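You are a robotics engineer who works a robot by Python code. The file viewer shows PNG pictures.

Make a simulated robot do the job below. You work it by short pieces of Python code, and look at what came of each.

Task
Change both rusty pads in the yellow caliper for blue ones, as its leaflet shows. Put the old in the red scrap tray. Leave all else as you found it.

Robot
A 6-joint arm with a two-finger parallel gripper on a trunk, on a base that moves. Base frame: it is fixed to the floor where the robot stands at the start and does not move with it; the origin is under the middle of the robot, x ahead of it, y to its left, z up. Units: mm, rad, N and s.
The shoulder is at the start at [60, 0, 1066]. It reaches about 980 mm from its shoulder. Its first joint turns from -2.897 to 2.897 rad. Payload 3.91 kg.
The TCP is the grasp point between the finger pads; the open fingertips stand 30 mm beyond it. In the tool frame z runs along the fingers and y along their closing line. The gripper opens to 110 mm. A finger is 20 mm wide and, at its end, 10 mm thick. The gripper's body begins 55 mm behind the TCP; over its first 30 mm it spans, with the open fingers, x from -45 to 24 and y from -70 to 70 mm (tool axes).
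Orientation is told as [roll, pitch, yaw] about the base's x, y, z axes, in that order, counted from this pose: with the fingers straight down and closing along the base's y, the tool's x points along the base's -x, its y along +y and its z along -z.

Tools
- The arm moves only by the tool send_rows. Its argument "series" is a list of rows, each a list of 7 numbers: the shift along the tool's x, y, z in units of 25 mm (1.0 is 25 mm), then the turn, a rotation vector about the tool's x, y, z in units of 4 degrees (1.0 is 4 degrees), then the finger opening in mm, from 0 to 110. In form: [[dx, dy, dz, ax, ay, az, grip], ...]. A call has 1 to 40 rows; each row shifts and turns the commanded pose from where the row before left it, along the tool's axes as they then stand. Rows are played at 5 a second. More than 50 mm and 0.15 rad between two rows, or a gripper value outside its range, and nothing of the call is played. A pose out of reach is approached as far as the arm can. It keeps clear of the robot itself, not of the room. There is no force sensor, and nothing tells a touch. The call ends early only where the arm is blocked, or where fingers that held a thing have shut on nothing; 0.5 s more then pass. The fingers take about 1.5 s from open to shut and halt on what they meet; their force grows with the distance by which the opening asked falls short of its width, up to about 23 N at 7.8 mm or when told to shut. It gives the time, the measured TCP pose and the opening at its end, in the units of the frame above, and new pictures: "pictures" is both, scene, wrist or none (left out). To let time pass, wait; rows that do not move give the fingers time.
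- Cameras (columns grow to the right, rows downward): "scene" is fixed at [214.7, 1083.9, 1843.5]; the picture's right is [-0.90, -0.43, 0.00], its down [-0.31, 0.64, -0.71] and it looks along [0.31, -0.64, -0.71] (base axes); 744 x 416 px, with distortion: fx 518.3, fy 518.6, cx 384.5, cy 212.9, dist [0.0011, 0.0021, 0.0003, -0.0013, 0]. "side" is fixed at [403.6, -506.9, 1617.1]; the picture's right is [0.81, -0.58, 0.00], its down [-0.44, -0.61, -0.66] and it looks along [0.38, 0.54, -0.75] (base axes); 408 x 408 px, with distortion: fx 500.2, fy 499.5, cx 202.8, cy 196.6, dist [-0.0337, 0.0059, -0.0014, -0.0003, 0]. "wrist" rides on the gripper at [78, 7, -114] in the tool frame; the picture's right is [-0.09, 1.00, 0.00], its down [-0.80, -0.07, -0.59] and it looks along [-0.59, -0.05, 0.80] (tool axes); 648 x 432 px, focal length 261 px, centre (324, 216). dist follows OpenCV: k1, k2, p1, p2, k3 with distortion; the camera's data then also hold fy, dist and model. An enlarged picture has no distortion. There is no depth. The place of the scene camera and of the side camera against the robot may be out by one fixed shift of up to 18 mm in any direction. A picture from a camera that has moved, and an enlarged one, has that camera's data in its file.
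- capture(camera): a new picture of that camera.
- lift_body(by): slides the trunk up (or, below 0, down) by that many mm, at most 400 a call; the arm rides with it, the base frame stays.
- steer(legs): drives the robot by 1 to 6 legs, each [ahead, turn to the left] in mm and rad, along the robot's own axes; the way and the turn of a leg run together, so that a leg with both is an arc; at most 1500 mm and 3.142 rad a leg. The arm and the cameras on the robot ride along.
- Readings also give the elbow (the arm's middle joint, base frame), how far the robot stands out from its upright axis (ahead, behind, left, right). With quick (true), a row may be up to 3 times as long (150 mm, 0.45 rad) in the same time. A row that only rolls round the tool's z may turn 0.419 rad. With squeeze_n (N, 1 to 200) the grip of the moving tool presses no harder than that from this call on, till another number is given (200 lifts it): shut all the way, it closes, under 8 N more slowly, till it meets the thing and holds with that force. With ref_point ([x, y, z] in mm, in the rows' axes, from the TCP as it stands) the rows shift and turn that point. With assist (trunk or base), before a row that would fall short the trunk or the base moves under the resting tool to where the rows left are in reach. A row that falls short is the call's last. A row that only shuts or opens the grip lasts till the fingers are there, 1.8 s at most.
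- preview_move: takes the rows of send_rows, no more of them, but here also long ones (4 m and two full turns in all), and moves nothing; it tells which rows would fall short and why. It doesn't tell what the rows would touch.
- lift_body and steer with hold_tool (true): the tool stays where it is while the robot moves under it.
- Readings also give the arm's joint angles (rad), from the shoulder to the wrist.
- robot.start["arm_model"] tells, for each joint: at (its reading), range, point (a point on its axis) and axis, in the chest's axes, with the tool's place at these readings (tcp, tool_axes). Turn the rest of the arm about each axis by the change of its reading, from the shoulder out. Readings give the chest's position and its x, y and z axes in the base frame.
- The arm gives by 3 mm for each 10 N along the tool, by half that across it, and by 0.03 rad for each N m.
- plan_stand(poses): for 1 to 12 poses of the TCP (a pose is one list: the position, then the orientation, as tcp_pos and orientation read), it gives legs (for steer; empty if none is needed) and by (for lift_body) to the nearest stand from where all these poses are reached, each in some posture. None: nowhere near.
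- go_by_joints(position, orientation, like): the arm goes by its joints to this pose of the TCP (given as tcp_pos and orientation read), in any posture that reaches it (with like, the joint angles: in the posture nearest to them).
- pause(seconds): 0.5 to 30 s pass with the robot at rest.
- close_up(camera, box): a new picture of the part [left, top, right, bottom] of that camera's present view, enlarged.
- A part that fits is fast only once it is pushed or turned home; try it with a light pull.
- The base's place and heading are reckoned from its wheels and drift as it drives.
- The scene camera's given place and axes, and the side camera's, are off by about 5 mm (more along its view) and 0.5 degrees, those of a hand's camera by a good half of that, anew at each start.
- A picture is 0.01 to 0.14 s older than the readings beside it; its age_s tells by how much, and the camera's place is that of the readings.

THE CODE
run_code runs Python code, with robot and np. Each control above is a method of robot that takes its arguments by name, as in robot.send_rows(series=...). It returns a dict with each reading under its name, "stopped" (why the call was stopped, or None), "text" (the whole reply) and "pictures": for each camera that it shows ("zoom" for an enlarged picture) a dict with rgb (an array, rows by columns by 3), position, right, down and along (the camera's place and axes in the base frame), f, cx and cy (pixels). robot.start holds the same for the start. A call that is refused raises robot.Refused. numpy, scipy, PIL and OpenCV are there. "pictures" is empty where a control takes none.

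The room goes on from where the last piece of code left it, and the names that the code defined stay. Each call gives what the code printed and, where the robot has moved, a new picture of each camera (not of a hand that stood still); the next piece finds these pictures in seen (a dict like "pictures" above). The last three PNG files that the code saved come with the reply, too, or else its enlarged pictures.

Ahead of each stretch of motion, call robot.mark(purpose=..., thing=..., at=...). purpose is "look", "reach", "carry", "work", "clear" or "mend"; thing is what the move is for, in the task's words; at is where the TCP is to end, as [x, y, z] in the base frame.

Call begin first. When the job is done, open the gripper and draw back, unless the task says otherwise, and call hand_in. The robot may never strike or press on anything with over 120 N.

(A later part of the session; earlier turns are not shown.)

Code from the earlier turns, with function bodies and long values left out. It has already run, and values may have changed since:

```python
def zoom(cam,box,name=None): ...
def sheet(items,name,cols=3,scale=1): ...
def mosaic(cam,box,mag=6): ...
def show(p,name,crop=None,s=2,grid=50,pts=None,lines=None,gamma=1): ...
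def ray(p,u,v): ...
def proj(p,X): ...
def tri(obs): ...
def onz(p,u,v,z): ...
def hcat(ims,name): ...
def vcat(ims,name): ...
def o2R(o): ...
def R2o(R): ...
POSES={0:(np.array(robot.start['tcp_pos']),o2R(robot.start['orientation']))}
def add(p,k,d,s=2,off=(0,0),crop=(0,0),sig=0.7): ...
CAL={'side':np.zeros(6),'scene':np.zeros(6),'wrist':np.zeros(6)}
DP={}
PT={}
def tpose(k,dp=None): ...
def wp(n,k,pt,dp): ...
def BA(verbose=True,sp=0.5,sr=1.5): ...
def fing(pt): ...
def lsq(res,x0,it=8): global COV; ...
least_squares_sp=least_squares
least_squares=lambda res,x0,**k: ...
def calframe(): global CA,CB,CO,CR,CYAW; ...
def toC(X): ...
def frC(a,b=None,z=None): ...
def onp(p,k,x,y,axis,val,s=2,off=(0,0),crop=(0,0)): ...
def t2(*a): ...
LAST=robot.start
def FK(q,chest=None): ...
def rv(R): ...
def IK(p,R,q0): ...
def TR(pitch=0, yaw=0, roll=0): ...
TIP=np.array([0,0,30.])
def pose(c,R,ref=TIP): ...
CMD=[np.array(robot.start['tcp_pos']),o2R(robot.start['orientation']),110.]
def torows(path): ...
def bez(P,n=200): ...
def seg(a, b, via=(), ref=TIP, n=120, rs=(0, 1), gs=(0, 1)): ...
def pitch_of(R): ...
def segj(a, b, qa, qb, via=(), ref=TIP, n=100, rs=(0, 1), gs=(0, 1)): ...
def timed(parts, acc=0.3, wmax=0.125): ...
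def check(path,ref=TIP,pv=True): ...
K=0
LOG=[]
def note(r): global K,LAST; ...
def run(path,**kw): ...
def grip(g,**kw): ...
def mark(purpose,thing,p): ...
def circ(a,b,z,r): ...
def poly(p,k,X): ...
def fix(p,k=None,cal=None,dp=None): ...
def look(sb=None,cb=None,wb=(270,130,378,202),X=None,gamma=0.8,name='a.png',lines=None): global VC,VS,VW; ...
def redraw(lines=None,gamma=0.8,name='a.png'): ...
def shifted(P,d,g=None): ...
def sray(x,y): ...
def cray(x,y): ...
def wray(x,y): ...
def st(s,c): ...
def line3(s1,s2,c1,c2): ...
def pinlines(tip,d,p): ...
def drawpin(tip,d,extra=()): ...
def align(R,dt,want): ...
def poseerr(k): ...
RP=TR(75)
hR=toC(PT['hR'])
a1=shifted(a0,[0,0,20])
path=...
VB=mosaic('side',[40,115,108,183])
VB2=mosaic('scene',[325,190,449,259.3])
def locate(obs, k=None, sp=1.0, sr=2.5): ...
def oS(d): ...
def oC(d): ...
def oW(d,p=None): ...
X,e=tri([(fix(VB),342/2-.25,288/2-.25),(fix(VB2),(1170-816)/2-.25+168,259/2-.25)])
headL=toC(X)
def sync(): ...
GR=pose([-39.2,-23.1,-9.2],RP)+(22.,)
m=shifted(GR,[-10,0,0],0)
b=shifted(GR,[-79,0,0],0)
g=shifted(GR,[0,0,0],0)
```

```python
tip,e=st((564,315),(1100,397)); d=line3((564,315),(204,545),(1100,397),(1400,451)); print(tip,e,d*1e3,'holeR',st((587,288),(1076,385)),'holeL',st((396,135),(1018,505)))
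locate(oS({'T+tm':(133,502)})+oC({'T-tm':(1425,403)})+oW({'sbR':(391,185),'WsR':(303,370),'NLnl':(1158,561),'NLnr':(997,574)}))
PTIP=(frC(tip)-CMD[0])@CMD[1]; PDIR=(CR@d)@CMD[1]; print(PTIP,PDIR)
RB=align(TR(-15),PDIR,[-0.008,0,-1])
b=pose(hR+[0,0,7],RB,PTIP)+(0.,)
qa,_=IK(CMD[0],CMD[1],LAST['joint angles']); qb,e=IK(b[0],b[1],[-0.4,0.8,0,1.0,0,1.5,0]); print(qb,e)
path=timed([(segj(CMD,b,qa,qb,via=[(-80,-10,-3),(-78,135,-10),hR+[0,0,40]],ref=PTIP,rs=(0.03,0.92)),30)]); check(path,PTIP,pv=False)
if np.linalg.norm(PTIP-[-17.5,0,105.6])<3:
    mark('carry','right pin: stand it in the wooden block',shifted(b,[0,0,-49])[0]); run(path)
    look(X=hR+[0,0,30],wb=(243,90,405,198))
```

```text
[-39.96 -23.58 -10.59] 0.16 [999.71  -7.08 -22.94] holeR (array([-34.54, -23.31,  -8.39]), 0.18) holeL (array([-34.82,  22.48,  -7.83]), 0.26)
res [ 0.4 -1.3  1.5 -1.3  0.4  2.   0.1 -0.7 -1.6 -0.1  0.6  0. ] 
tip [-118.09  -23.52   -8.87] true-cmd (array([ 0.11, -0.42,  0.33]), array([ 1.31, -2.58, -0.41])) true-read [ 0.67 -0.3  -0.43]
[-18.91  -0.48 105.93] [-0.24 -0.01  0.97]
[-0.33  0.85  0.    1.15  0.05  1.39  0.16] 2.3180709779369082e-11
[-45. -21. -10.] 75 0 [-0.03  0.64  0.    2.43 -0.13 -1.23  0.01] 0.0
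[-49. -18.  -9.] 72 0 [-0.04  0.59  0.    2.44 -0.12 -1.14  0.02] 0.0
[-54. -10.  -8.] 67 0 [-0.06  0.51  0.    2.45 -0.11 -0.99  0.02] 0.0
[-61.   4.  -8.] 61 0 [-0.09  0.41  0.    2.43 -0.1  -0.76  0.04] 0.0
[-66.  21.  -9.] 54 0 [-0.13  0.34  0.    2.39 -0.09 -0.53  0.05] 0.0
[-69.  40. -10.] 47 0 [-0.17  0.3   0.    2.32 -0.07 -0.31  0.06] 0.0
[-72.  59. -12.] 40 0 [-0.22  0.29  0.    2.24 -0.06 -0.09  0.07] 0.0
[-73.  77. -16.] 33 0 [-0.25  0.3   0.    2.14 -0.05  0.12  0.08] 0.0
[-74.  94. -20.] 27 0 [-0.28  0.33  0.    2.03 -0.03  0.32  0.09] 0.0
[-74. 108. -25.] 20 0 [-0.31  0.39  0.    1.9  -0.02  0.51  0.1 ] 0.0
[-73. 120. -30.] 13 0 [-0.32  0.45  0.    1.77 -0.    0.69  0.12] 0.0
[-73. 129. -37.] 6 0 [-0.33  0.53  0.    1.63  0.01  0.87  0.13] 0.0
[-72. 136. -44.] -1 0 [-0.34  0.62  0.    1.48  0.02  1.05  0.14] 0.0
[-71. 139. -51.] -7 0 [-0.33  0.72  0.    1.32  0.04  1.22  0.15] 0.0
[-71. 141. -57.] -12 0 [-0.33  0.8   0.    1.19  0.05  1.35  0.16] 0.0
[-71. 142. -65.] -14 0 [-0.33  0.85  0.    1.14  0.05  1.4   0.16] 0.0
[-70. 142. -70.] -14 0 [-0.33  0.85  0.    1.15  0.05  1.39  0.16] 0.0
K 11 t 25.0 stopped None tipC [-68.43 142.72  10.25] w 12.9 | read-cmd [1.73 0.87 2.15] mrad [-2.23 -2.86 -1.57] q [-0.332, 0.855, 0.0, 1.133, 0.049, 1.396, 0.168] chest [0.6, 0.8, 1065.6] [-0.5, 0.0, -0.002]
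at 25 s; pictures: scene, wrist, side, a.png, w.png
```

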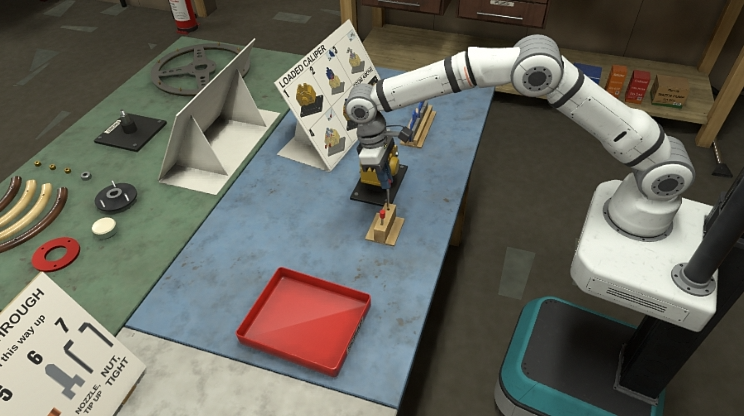

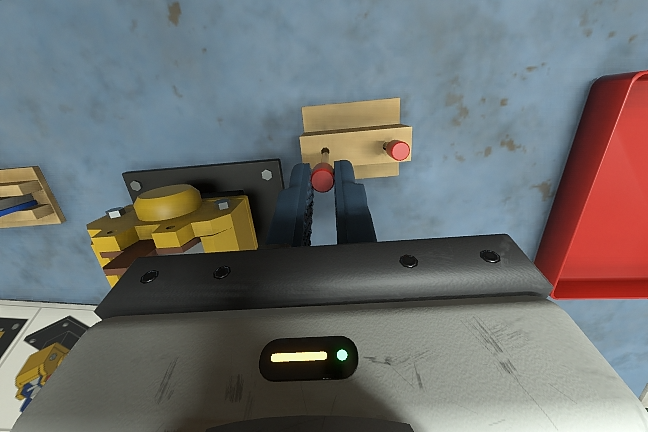

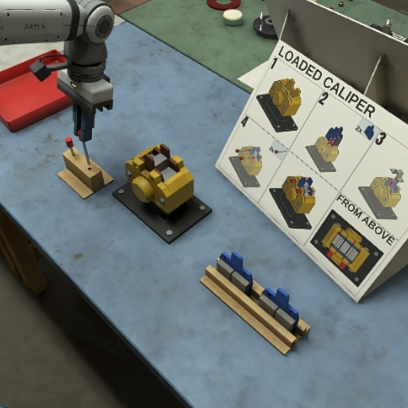

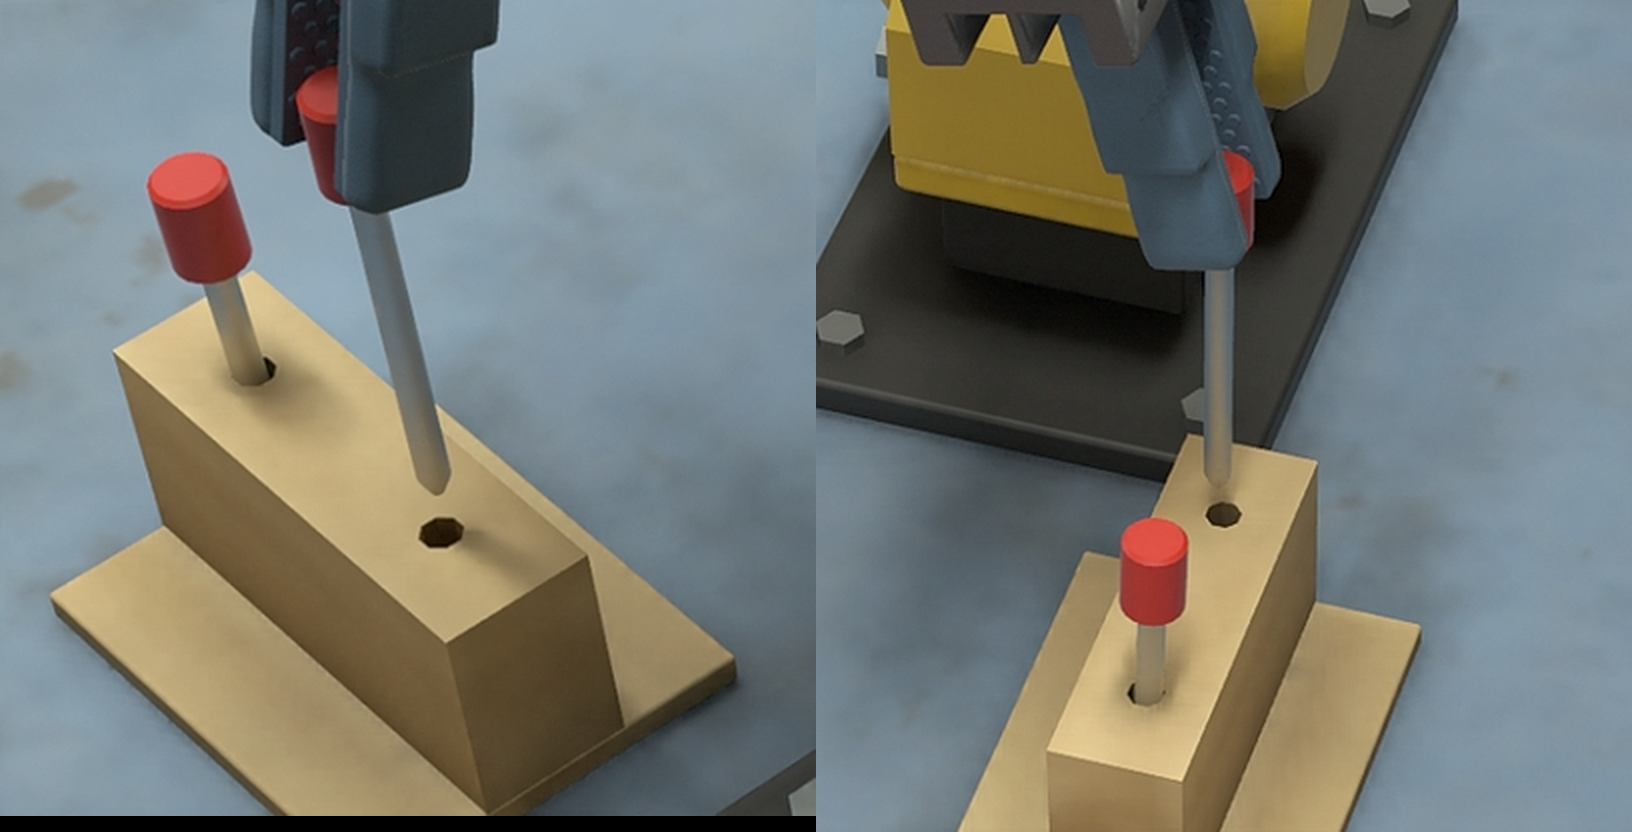

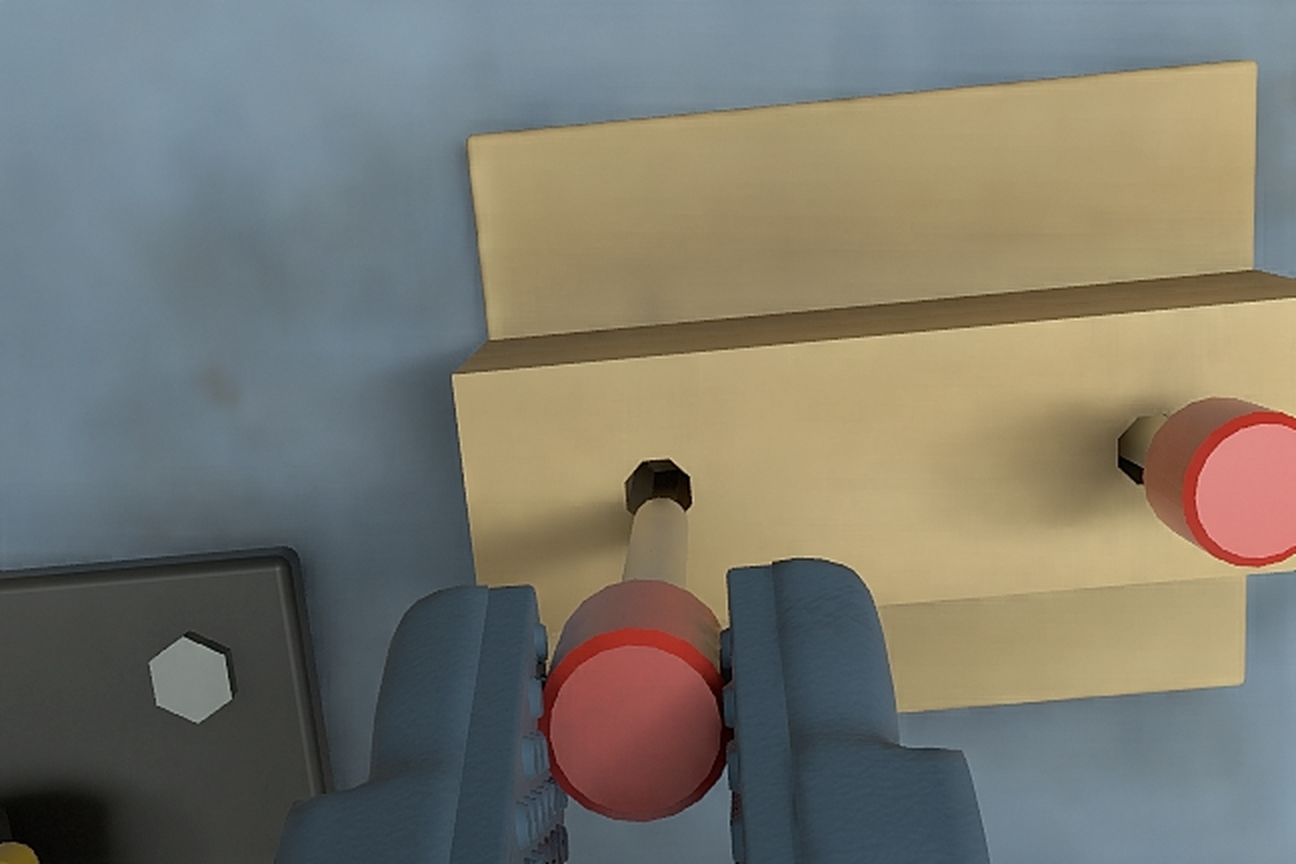

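```python
tip,e=st((439,493),(1218,489)); d=line3((439,493),(369,214),(1218,489),(1219,272)); hole=st((441,532),(1223,514))[0]; print(tip,e,d*1e3,hole)
locate(oW({'hR':(658,491),'Knr':(452,374),'KBnr':(489,340),'KBnl':(1254,269),'bNL':(191,679)})); sync()
dd=hole-tip; print(dd)
m=shifted(CMD,[dd[0]+0.2,dd[1],dd[2]]); b=shifted(m,[0,0,-43.2])
run(timed([(seg(CMD,m),6),(seg(m,b),10)],acc=0.15))
RV=TR(0); a0=(CMD[0],CMD[1],25.); a1=shifted(a0,[0,0,22]); top=pose([0,0,32],RV)+(34.,)
if not LAST['stopped'] and abs((POSES[K][0]-CMD[0])[2])<3:
    mark('clear','right pin in the wooden block',a1[0]); grip(25)
    mark('reach','spring in the caliper',pose([0,0,-13],RV)[0])
    run(timed([(seg(a0,a1),16),(seg(a1,top,via=[(-70,142,60),(0,0,85)],rs=(0,0.8)),30)]))
look(X=(0,0,15),wb=(243,100,405,208))
```

```text
[-69.14 142.52 -68.86] 0.29 [   6.77   -5.5  -999.96] [-70.42 142.06 -76.93]
res [ 0.2  0.6 -0.6 -0.1  0.8 -0.1 -0.2 -0.2 -0.3 -0.3] 
tip [-68.77 142.02  10.26] true-cmd (array([1.48, 0.11, 2.14]), array([-2.33, -2.01, -1.93])) true-read [-0.31 -0.7   0.01]
[-1.28 -0.47 -8.07]
K 12 t 26.9 stopped None tipC [-70.14 142.17 -41.75] w 12.9 | read-cmd [-0.31  0.62 -0.74] mrad [ 0.1  -0.84  0.36] q [-0.332, 0.909, 0.0, 1.178, 0.051, 1.297, 0.162] chest [0.5, 0.7, 1065.6] [-0.5, 0.0, -0.002]
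K 13 t 27.7 stopped None tipC [-69.92 142.21 -41.95] w 25.0 | read-cmd [-0.1   0.69 -0.94] mrad [-0.87 -0.84  0.6 ] q [-0.332, 0.909, 0.0, 1.176, 0.051, 1.297, 0.162] chest [0.5, 0.7, 1065.6] [-0.5, 0.0, -0.002]
K 14 t 30.5 stopped None tipC [-0.14  1.15 29.36] w 33.7 | read-cmd [-0.17  0.97 -2.64] mrad [ 6.   -1.   -0.35] q [-0.124, 0.831, 0.0, 1.105, 0.005, 1.204, -0.031] chest [0.3, 0.6, 1065.6] [-0.5, 0.0, -0.002]
at 31 s; pictures: scene, wrist, side, a.png, w.png
```

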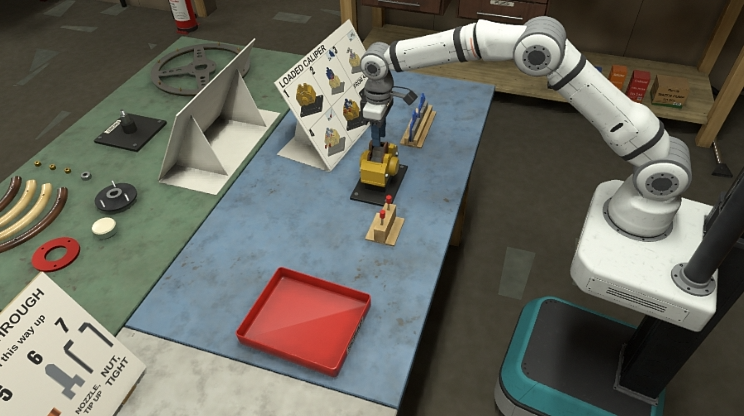

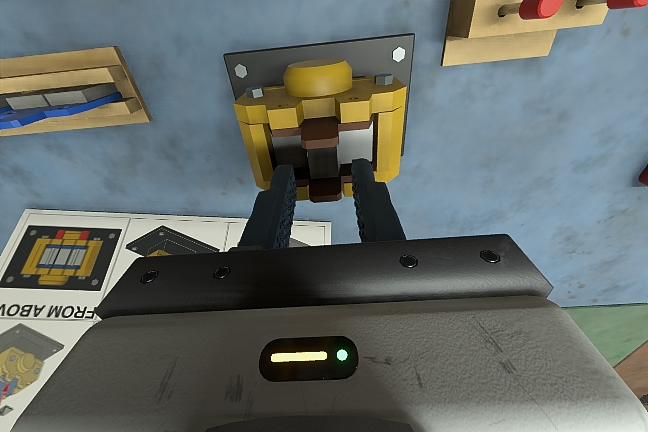

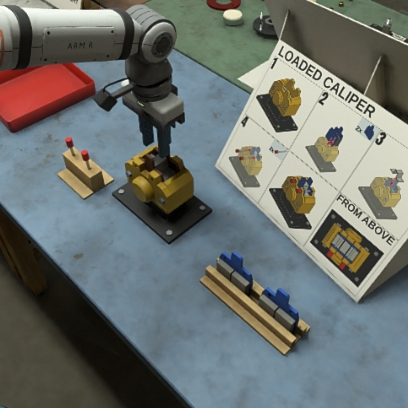

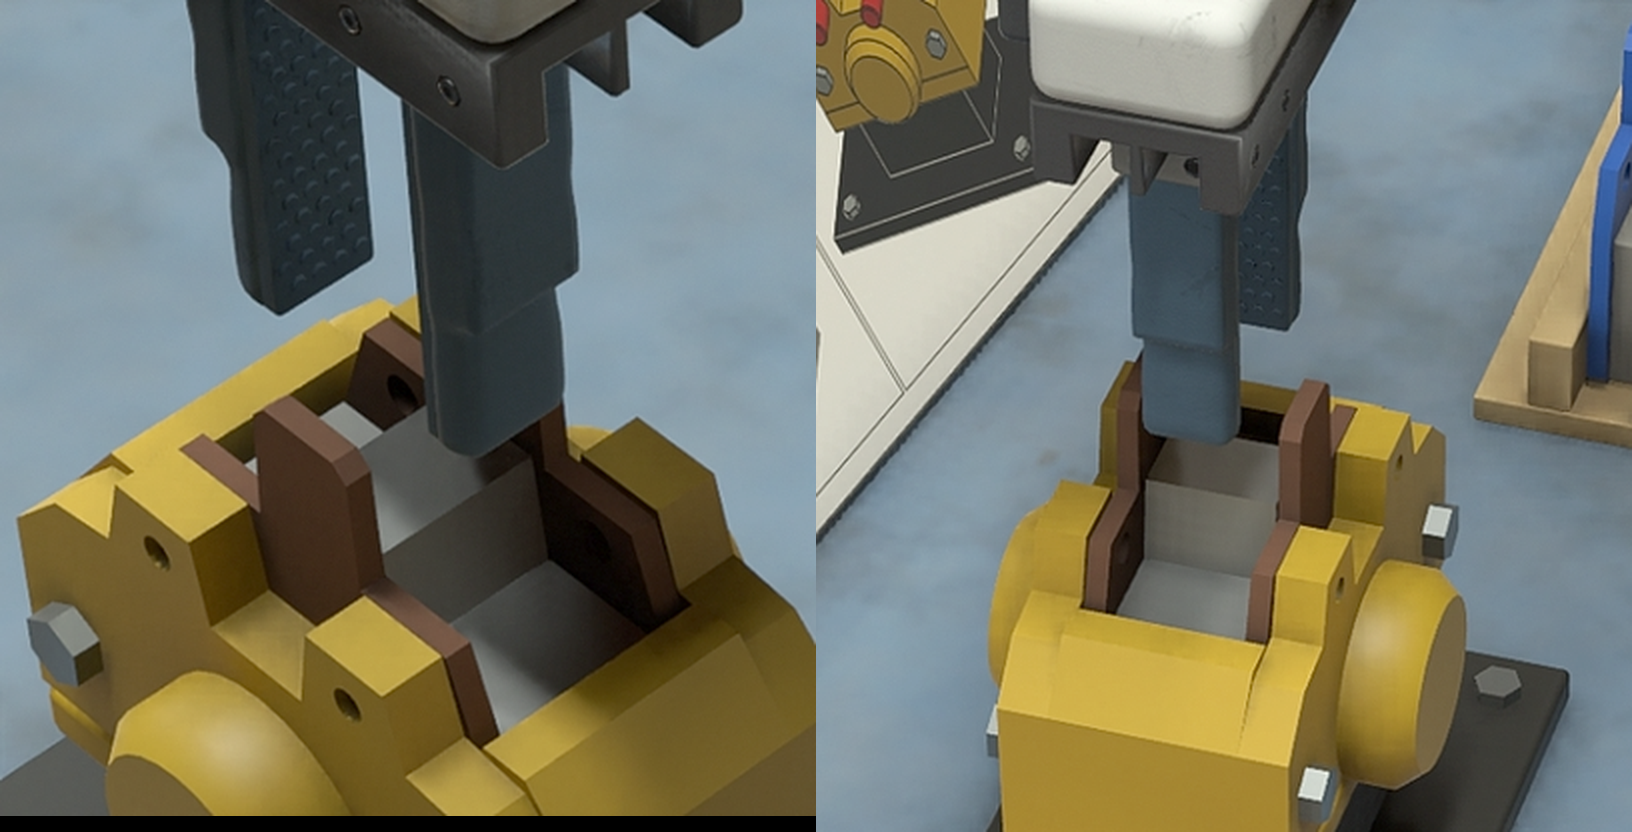

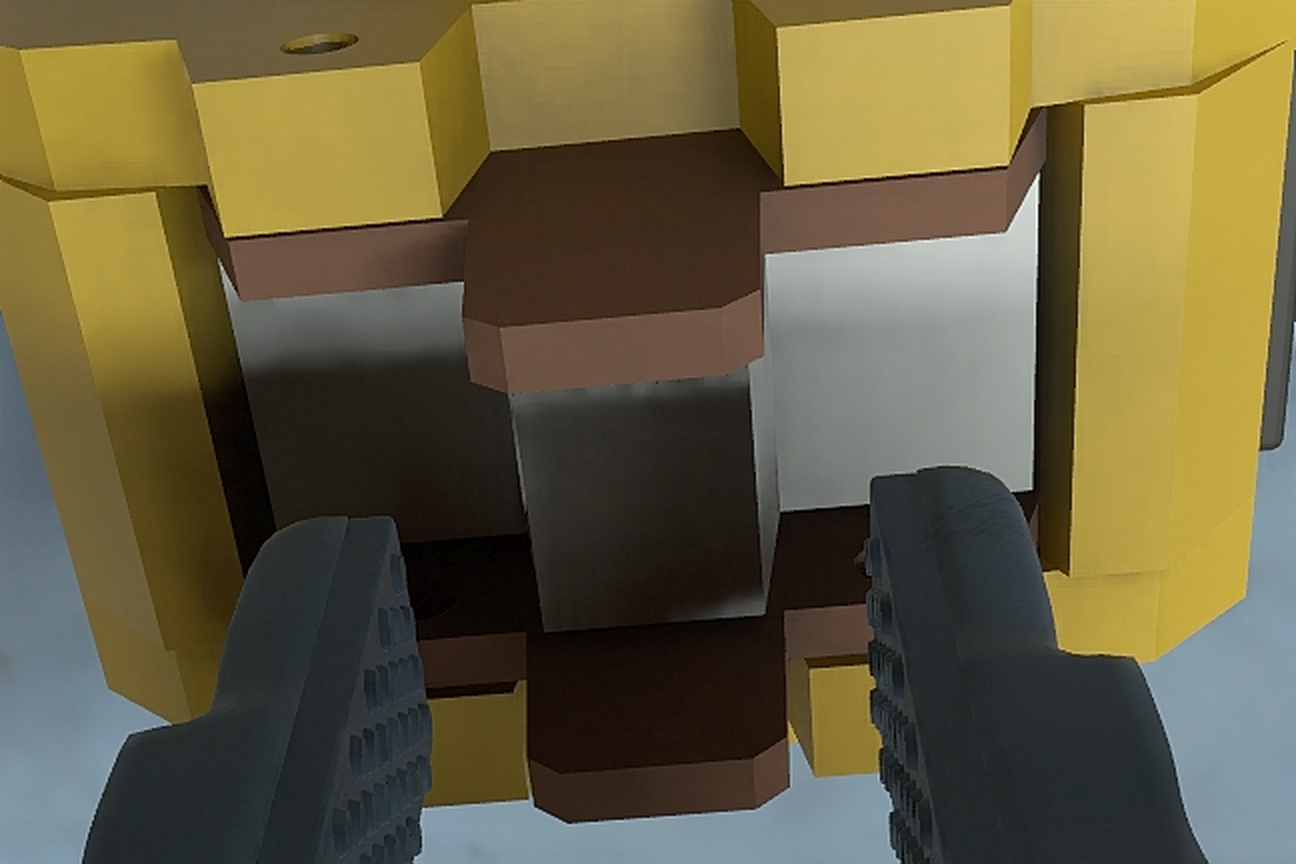

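```python
dW={'NRnr':(193,84),'NRnl':(421,62),'NRfl':(442,217),'NRfr':(224,236),'NLnr':(777,27),'NLnl':(1011,5),'NLfl':(1009,165),'NLfr':(783,185),'spfl':(765,614),'spfr':(544,632),'FLnr':(808,668),'FLfr':(814,777)}
dS={'T+tp':(276,316),'T+tm':(374,259)}; dC={'T-tp':(1287,331)}
add(VW,K,dW); add(VS,K,dS); add(VC,K,dC,off=(816,0),crop=(168,0))
W14=mosaic('wrist',[0,40,162,148],4); show(W14,'c.png',grid=0); K14=K
locate(oW(dW)+oS(dS)+oC(dC))
for nm,x,y,z in[('near tab',499,327,24),('',722,306,24),('',729,374,24),('',509,394,24),('far tab',563,774,24),('',753,758,24),('',756,808,24),('',569,823,24),('near sh',232,240,0),('',243,300,0),('',1007,170,0),('',1006,231,0),('far sh',787,610,0),('',790,659,0),('flange',1032,490,-20.5),('',780,511,-20.5),('',274,527,-20.5),('',1039,175,-20.5),('wall',1084,105,-16),('',1070,575,-16),('',156,193,-16),('',243,575,-16)]:
    print(nm,onp(VW,K,x,y,2,z))
def ws(w,s):
    X,e=tri([wray(*w),sray(*s)]); return toC(X),round(e[0],2)
print('tab top',ws((499,327),(330,463)),ws((509,394),(354,448)),ws((729,374),(287,396)),ws((722,306),(263,411)))
print('wall top',ws((156,193),(484,751)),'flange',ws((1032,490),(343,402)),'sh',ws((243,300),(469,643)))
```

```text
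res [ 1.1 -1.4 -0.5 -0.5  0.1 -0.2  0.3  0.8  0.6  0.4 -1.   0.8 -0.3 -1.6 -1.  -0.1 -2.6 -1.2 -0.6  0.1  0.9  2.9  4.3  0.7  0.8  0.8 -0.7 -1.1  1.
  0.3] 
tip [-0.25  0.37 28.83] true-cmd (array([-0.25,  0.37, -3.17]), array([ 6.29, -2.7 ,  0.36])) true-read [-0.16 -0.79 -0.53]
near tab [-21.75  -8.14  24.  ]
 [-21.86   8.04  24.  ]
 [-16.73   8.21  24.  ]
 [-16.65  -8.07  24.  ]
far tab [16.7  -7.83 24.  ]
 [16.56  8.03 24.  ]
 [21.53  8.   24.  ]
 [21.63 -7.88 24.  ]
near sh [-22.1  -31.48   0.  ]
 [-17.08 -31.6    0.  ]
 [-22.11  31.8    0.  ]
 [-17.19  31.79   0.  ]
far sh [15.99 12.23  0.  ]
 [21.14 12.27 -0.  ]
flange [ 15.88  37.69 -20.5 ]
 [ 15.91  12.69 -20.5 ]
 [ 13.11 -37.87 -20.5 ]
 [-14.93  37.66 -20.5 ]
wall [-22.01  40.67 -16.  ]
 [ 23.23  40.93 -16.  ]
 [-21.75 -40.92 -16.  ]
 [ 15.87 -40.89 -16.  ]
tab top (array([-21.96,  -8.09,  24.26]), 0.11) (array([-16.95,  -8.  ,  24.09]), 0.26) (array([-16.74,   8.24,  23.61]), 0.15) (array([-21.83,   8.04,  23.88]), 0.02)
wall top (array([-22.25, -40.57, -14.88]), 0.17) flange (array([ 15.37,  37.56, -19.6 ]), 0.07) sh (array([-16.72, -31.88,  -1.34]), 0.1)
at 31 s; pictures: c.png
```

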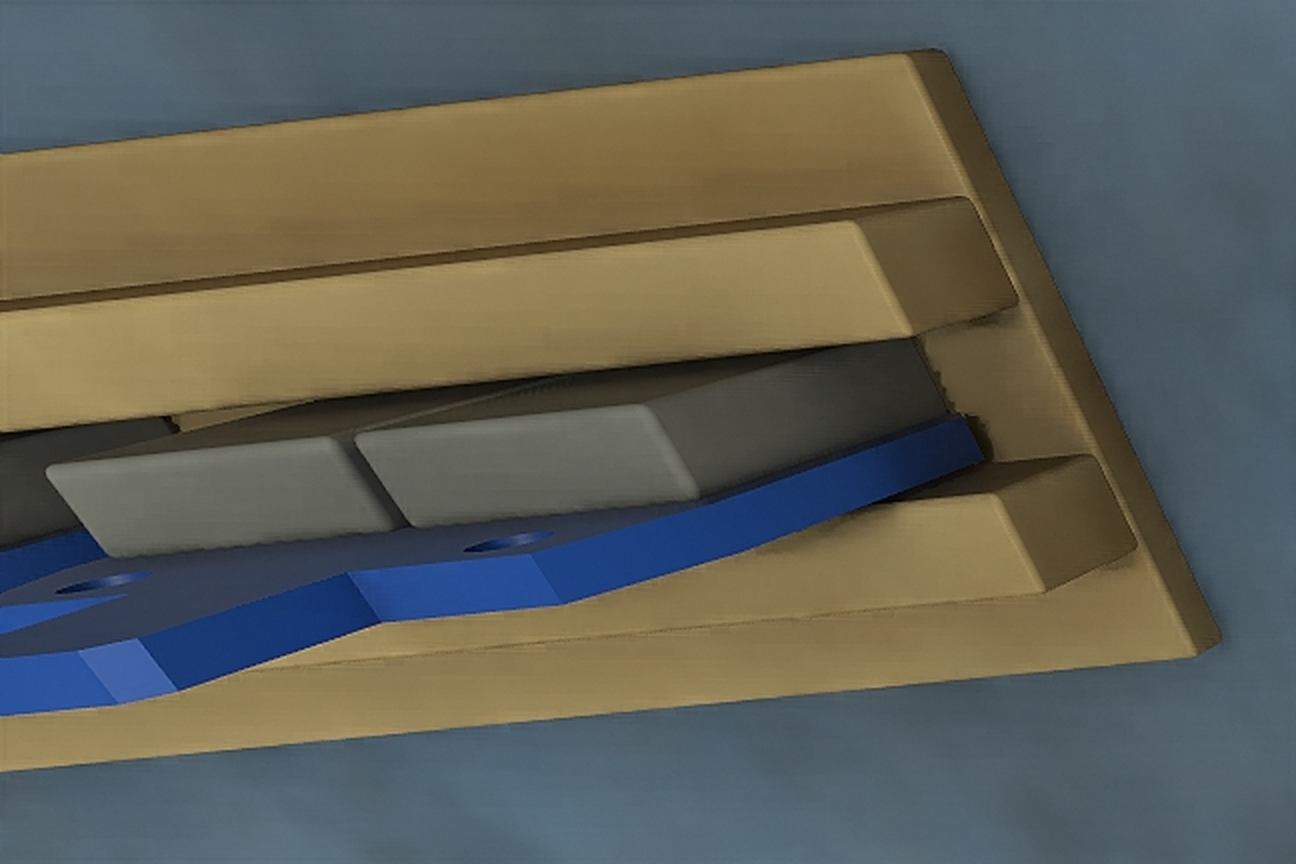

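```python
add(W14,K14,dict(Al=(509,542),Ar=(103,584),Rnl=(908,55)))
BA(sp=0.8,sr=2.5); calframe(); print(CO,np.degrees(CYAW)); 
for n in('Al','Ar','Bl','Br','hL','hR','spfl','spfr','pinL0','pinR0'): print(n,toC(PT[n]))
sync(); RV=TR(0)
g=pose([0,-0.1,-13],RV)+(32.,)
run(timed([(seg(CMD,g),12)],acc=0.2)+[shifted(g,[0,0,0],0)])
look(X=(0,0,0),wb=(243,100,405,208),name='b.png'); GS_=tuple(CMD); KS=K
if 17<LAST['width']<22:
    b=shifted(CMD,[0,0,56]); mark('carry','spring: lift it out and set it on the bench',pose([-135,0,-116],RV)[0])
    run(timed([(seg(CMD,b),13)],acc=0.2))
look(X=(0,0,15),wb=(216,90,432,234))
```

```text
rms 0.6394701351345087
{'side': array([ 7.21, -4.35, -5.02, -0.71,  2.92, -2.89]), 'scene': array([  6.58,  -8.16,  -4.22, -11.72, -12.37,  -1.94]), 'wrist': array([-2.59,  0.53,  1.47, -5.23, -2.7 , -0.93])}
{0: array([-0.42,  0.55,  0.49, -0.8 , -0.09,  0.75]), 1: array([ 0.25,  0.14,  0.03,  0.36, -0.61, -0.4 ]), 5: array([ 0.11, -0.14, -0.3 ,  0.43,  1.31,  1.24]), 8: array([-0.05, -0.76, -0.27, -1.67,  1.15,  1.82]), 10: array([ 0.7 , -0.2 , -0.43,  0.15, -2.58, -0.86]), 11: array([-0.2 , -0.74,  0.01, -0.22,  0.82, -0.36]), 14: array([ 0.02, -0.51, -0.19, -1.37, -0.61, -0.57])}
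bad side 0 NLnl [-2.36 -0.92]
bad scene 0 NRnl [-1.07  2.76]
bad side 0 sbR [1.04 3.21]
[735.96  84.32 946.4 ] 8.782394741696132
Al [ -37.48 -217.03  -60.74]
Ar [ -37.39 -263.14  -60.74]
Bl [ -37.39 -317.21  -60.75]
Br [ -37.28 -363.15  -60.71]
hL [-70.43 198.03 -77.08]
hR [-70.3  142.05 -77.1 ]
spfl [15.24 10.06  1.65]
spfr [ 15.48 -10.14   1.46]
pinL0 [-53.7   23.24  -8.96]
pinR0 [-53.64 -23.05  -8.99]
K 15 t 32.5 stopped None tipC [ -0.13  -0.89 -12.9 ] w 22.1 | read-cmd [-0.19 -0.7   0.1 ] mrad [-3.   -2.   -1.28] q [-0.124, 0.873, 0.0, 1.145, -0.003, 1.122, -0.026] chest [0.5, 0.6, 1065.6] [-0.5, 0.0, -0.002]
at 33 s; pictures: scene, wrist, side, b.png, a.png, w.png
```

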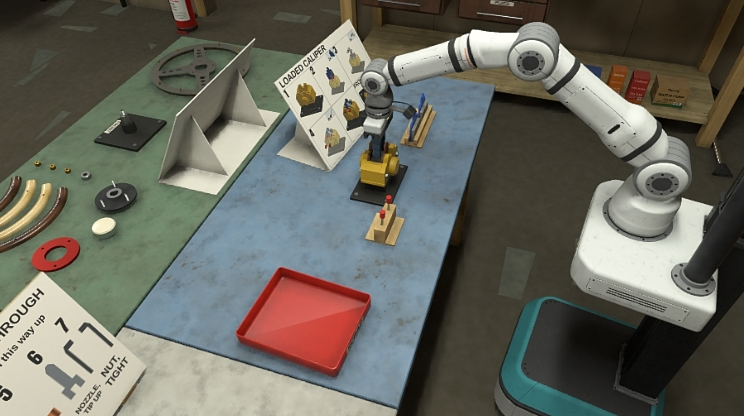

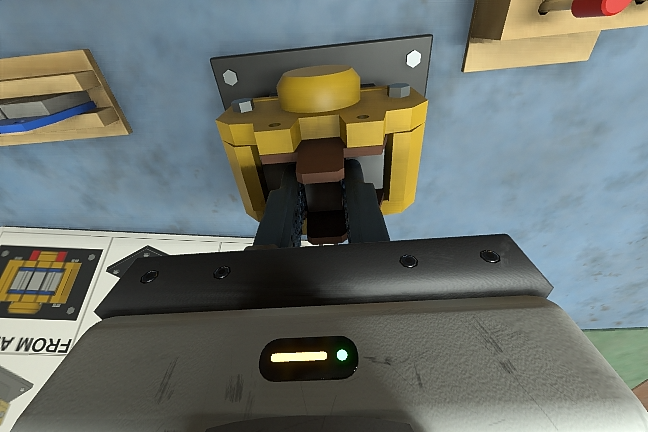

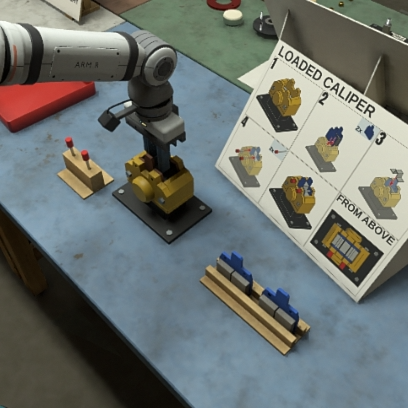

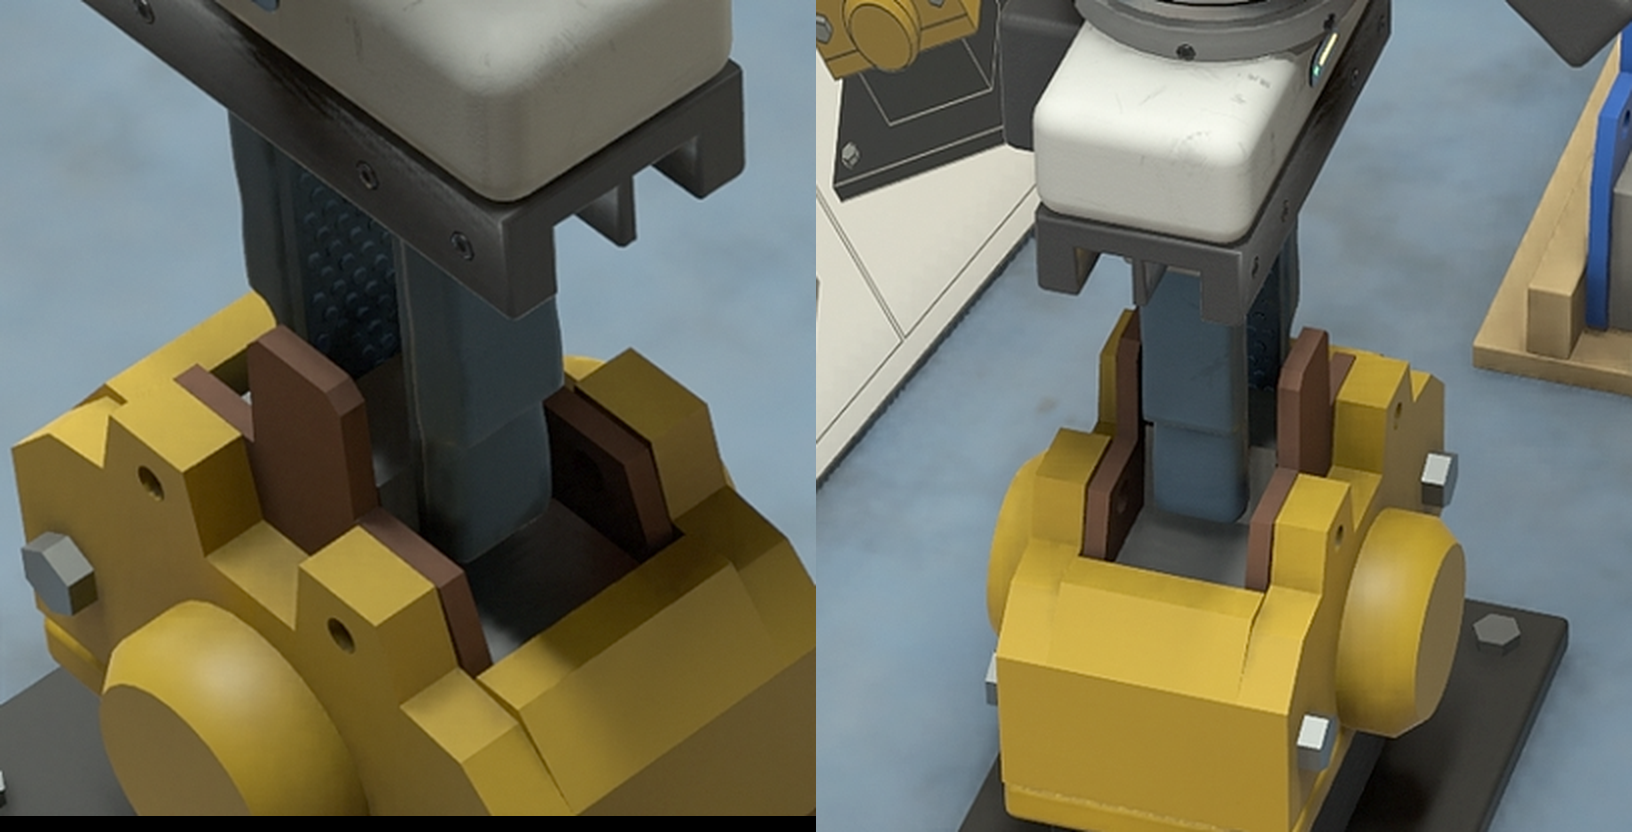

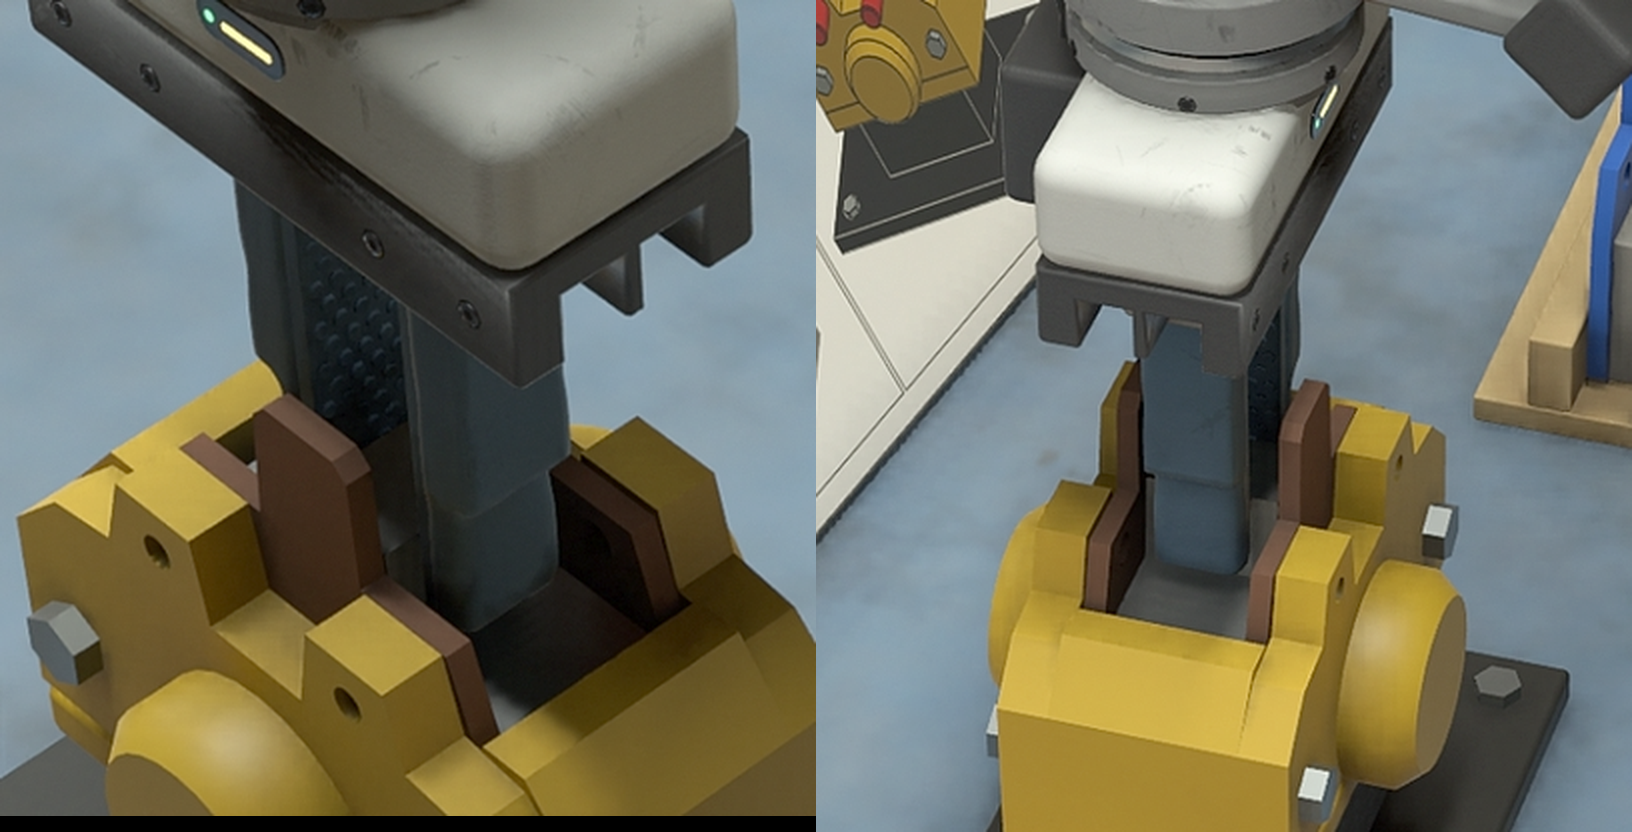

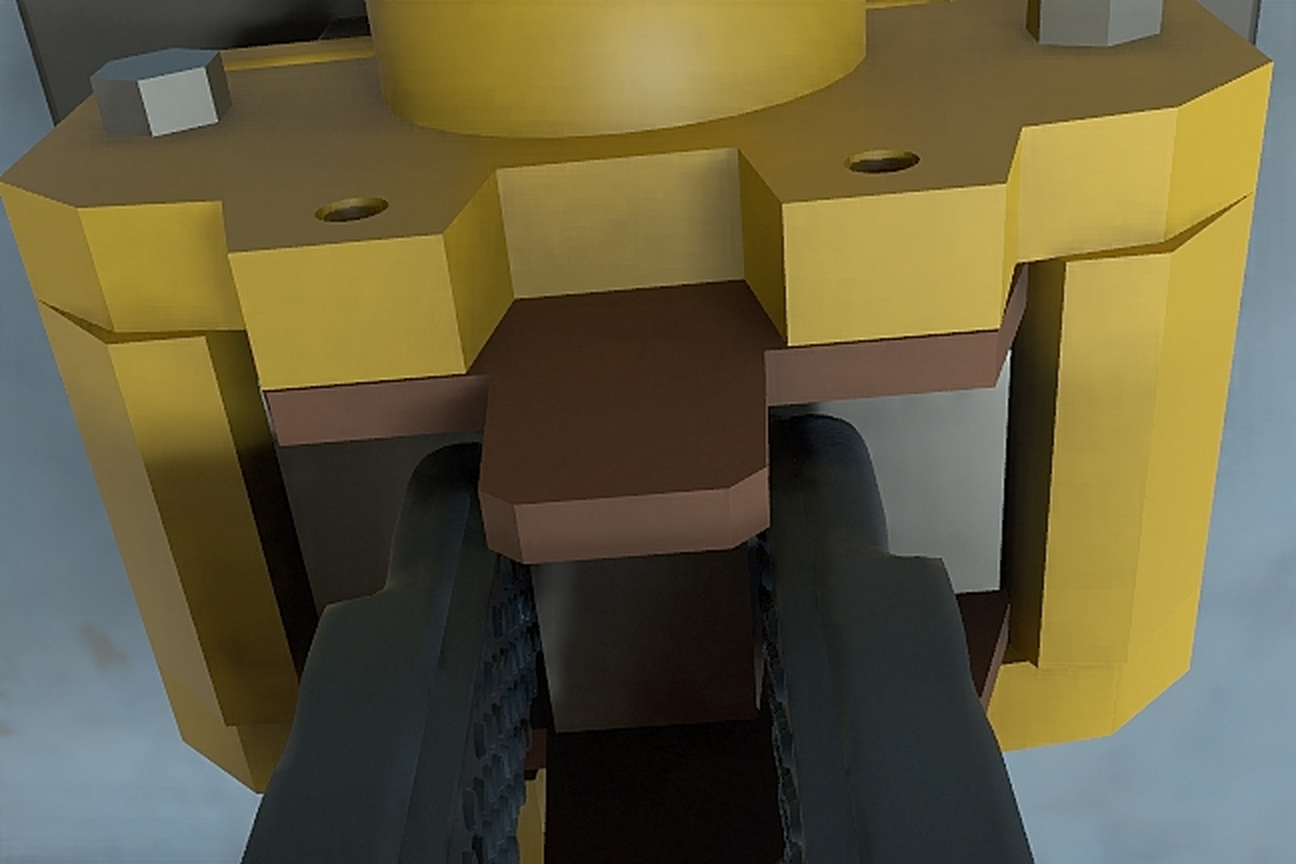

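```python
locate(oW({'NRnr':(229,254),'NRnl':(443,234),'NRfl':(465,373),'NLnr':(783,203),'NLnl':(1007,183),'NLfl':(1001,328),'NLfr':(787,346),'WsL':(1273,62)}))
GSP=tpose(K); VW15=VW
b=shifted(CMD,[0,0,56]); mark('carry','spring: lift it out and set it on the bench',pose([-135,0,-116],RV)[0])
run(timed([(seg(CMD,b),13)],acc=0.2))
look(X=(0,0,15),wb=(216,90,432,234))
```

```text
res [ 0.  -0.5  0.5  0.2  0.4  0.2  0.2  0.5 -0.4  0.7 -0.7 -0.1 -0.7 -0.2  0.8 -0.8] 
tip [  0.36  -0.6  -13.47] true-cmd (array([ 0.36, -0.5 , -0.47]), array([-1.52, -0.91, -1.13])) true-read [ 0.52  0.25 -0.57]
K 16 t 34.1 stopped None tipC [ 0.53 -1.2  44.7 ] w 22.1 | read-cmd [ 0.47 -1.01  1.7 ] mrad [-3.   -2.   -1.28] q [-0.126, 0.824, 0.0, 1.077, -0.003, 1.239, -0.024] chest [0.4, 0.6, 1065.6] [-0.5, 0.0, -0.002]
at 34 s; pictures: scene, wrist, side, a.png, w.png
```

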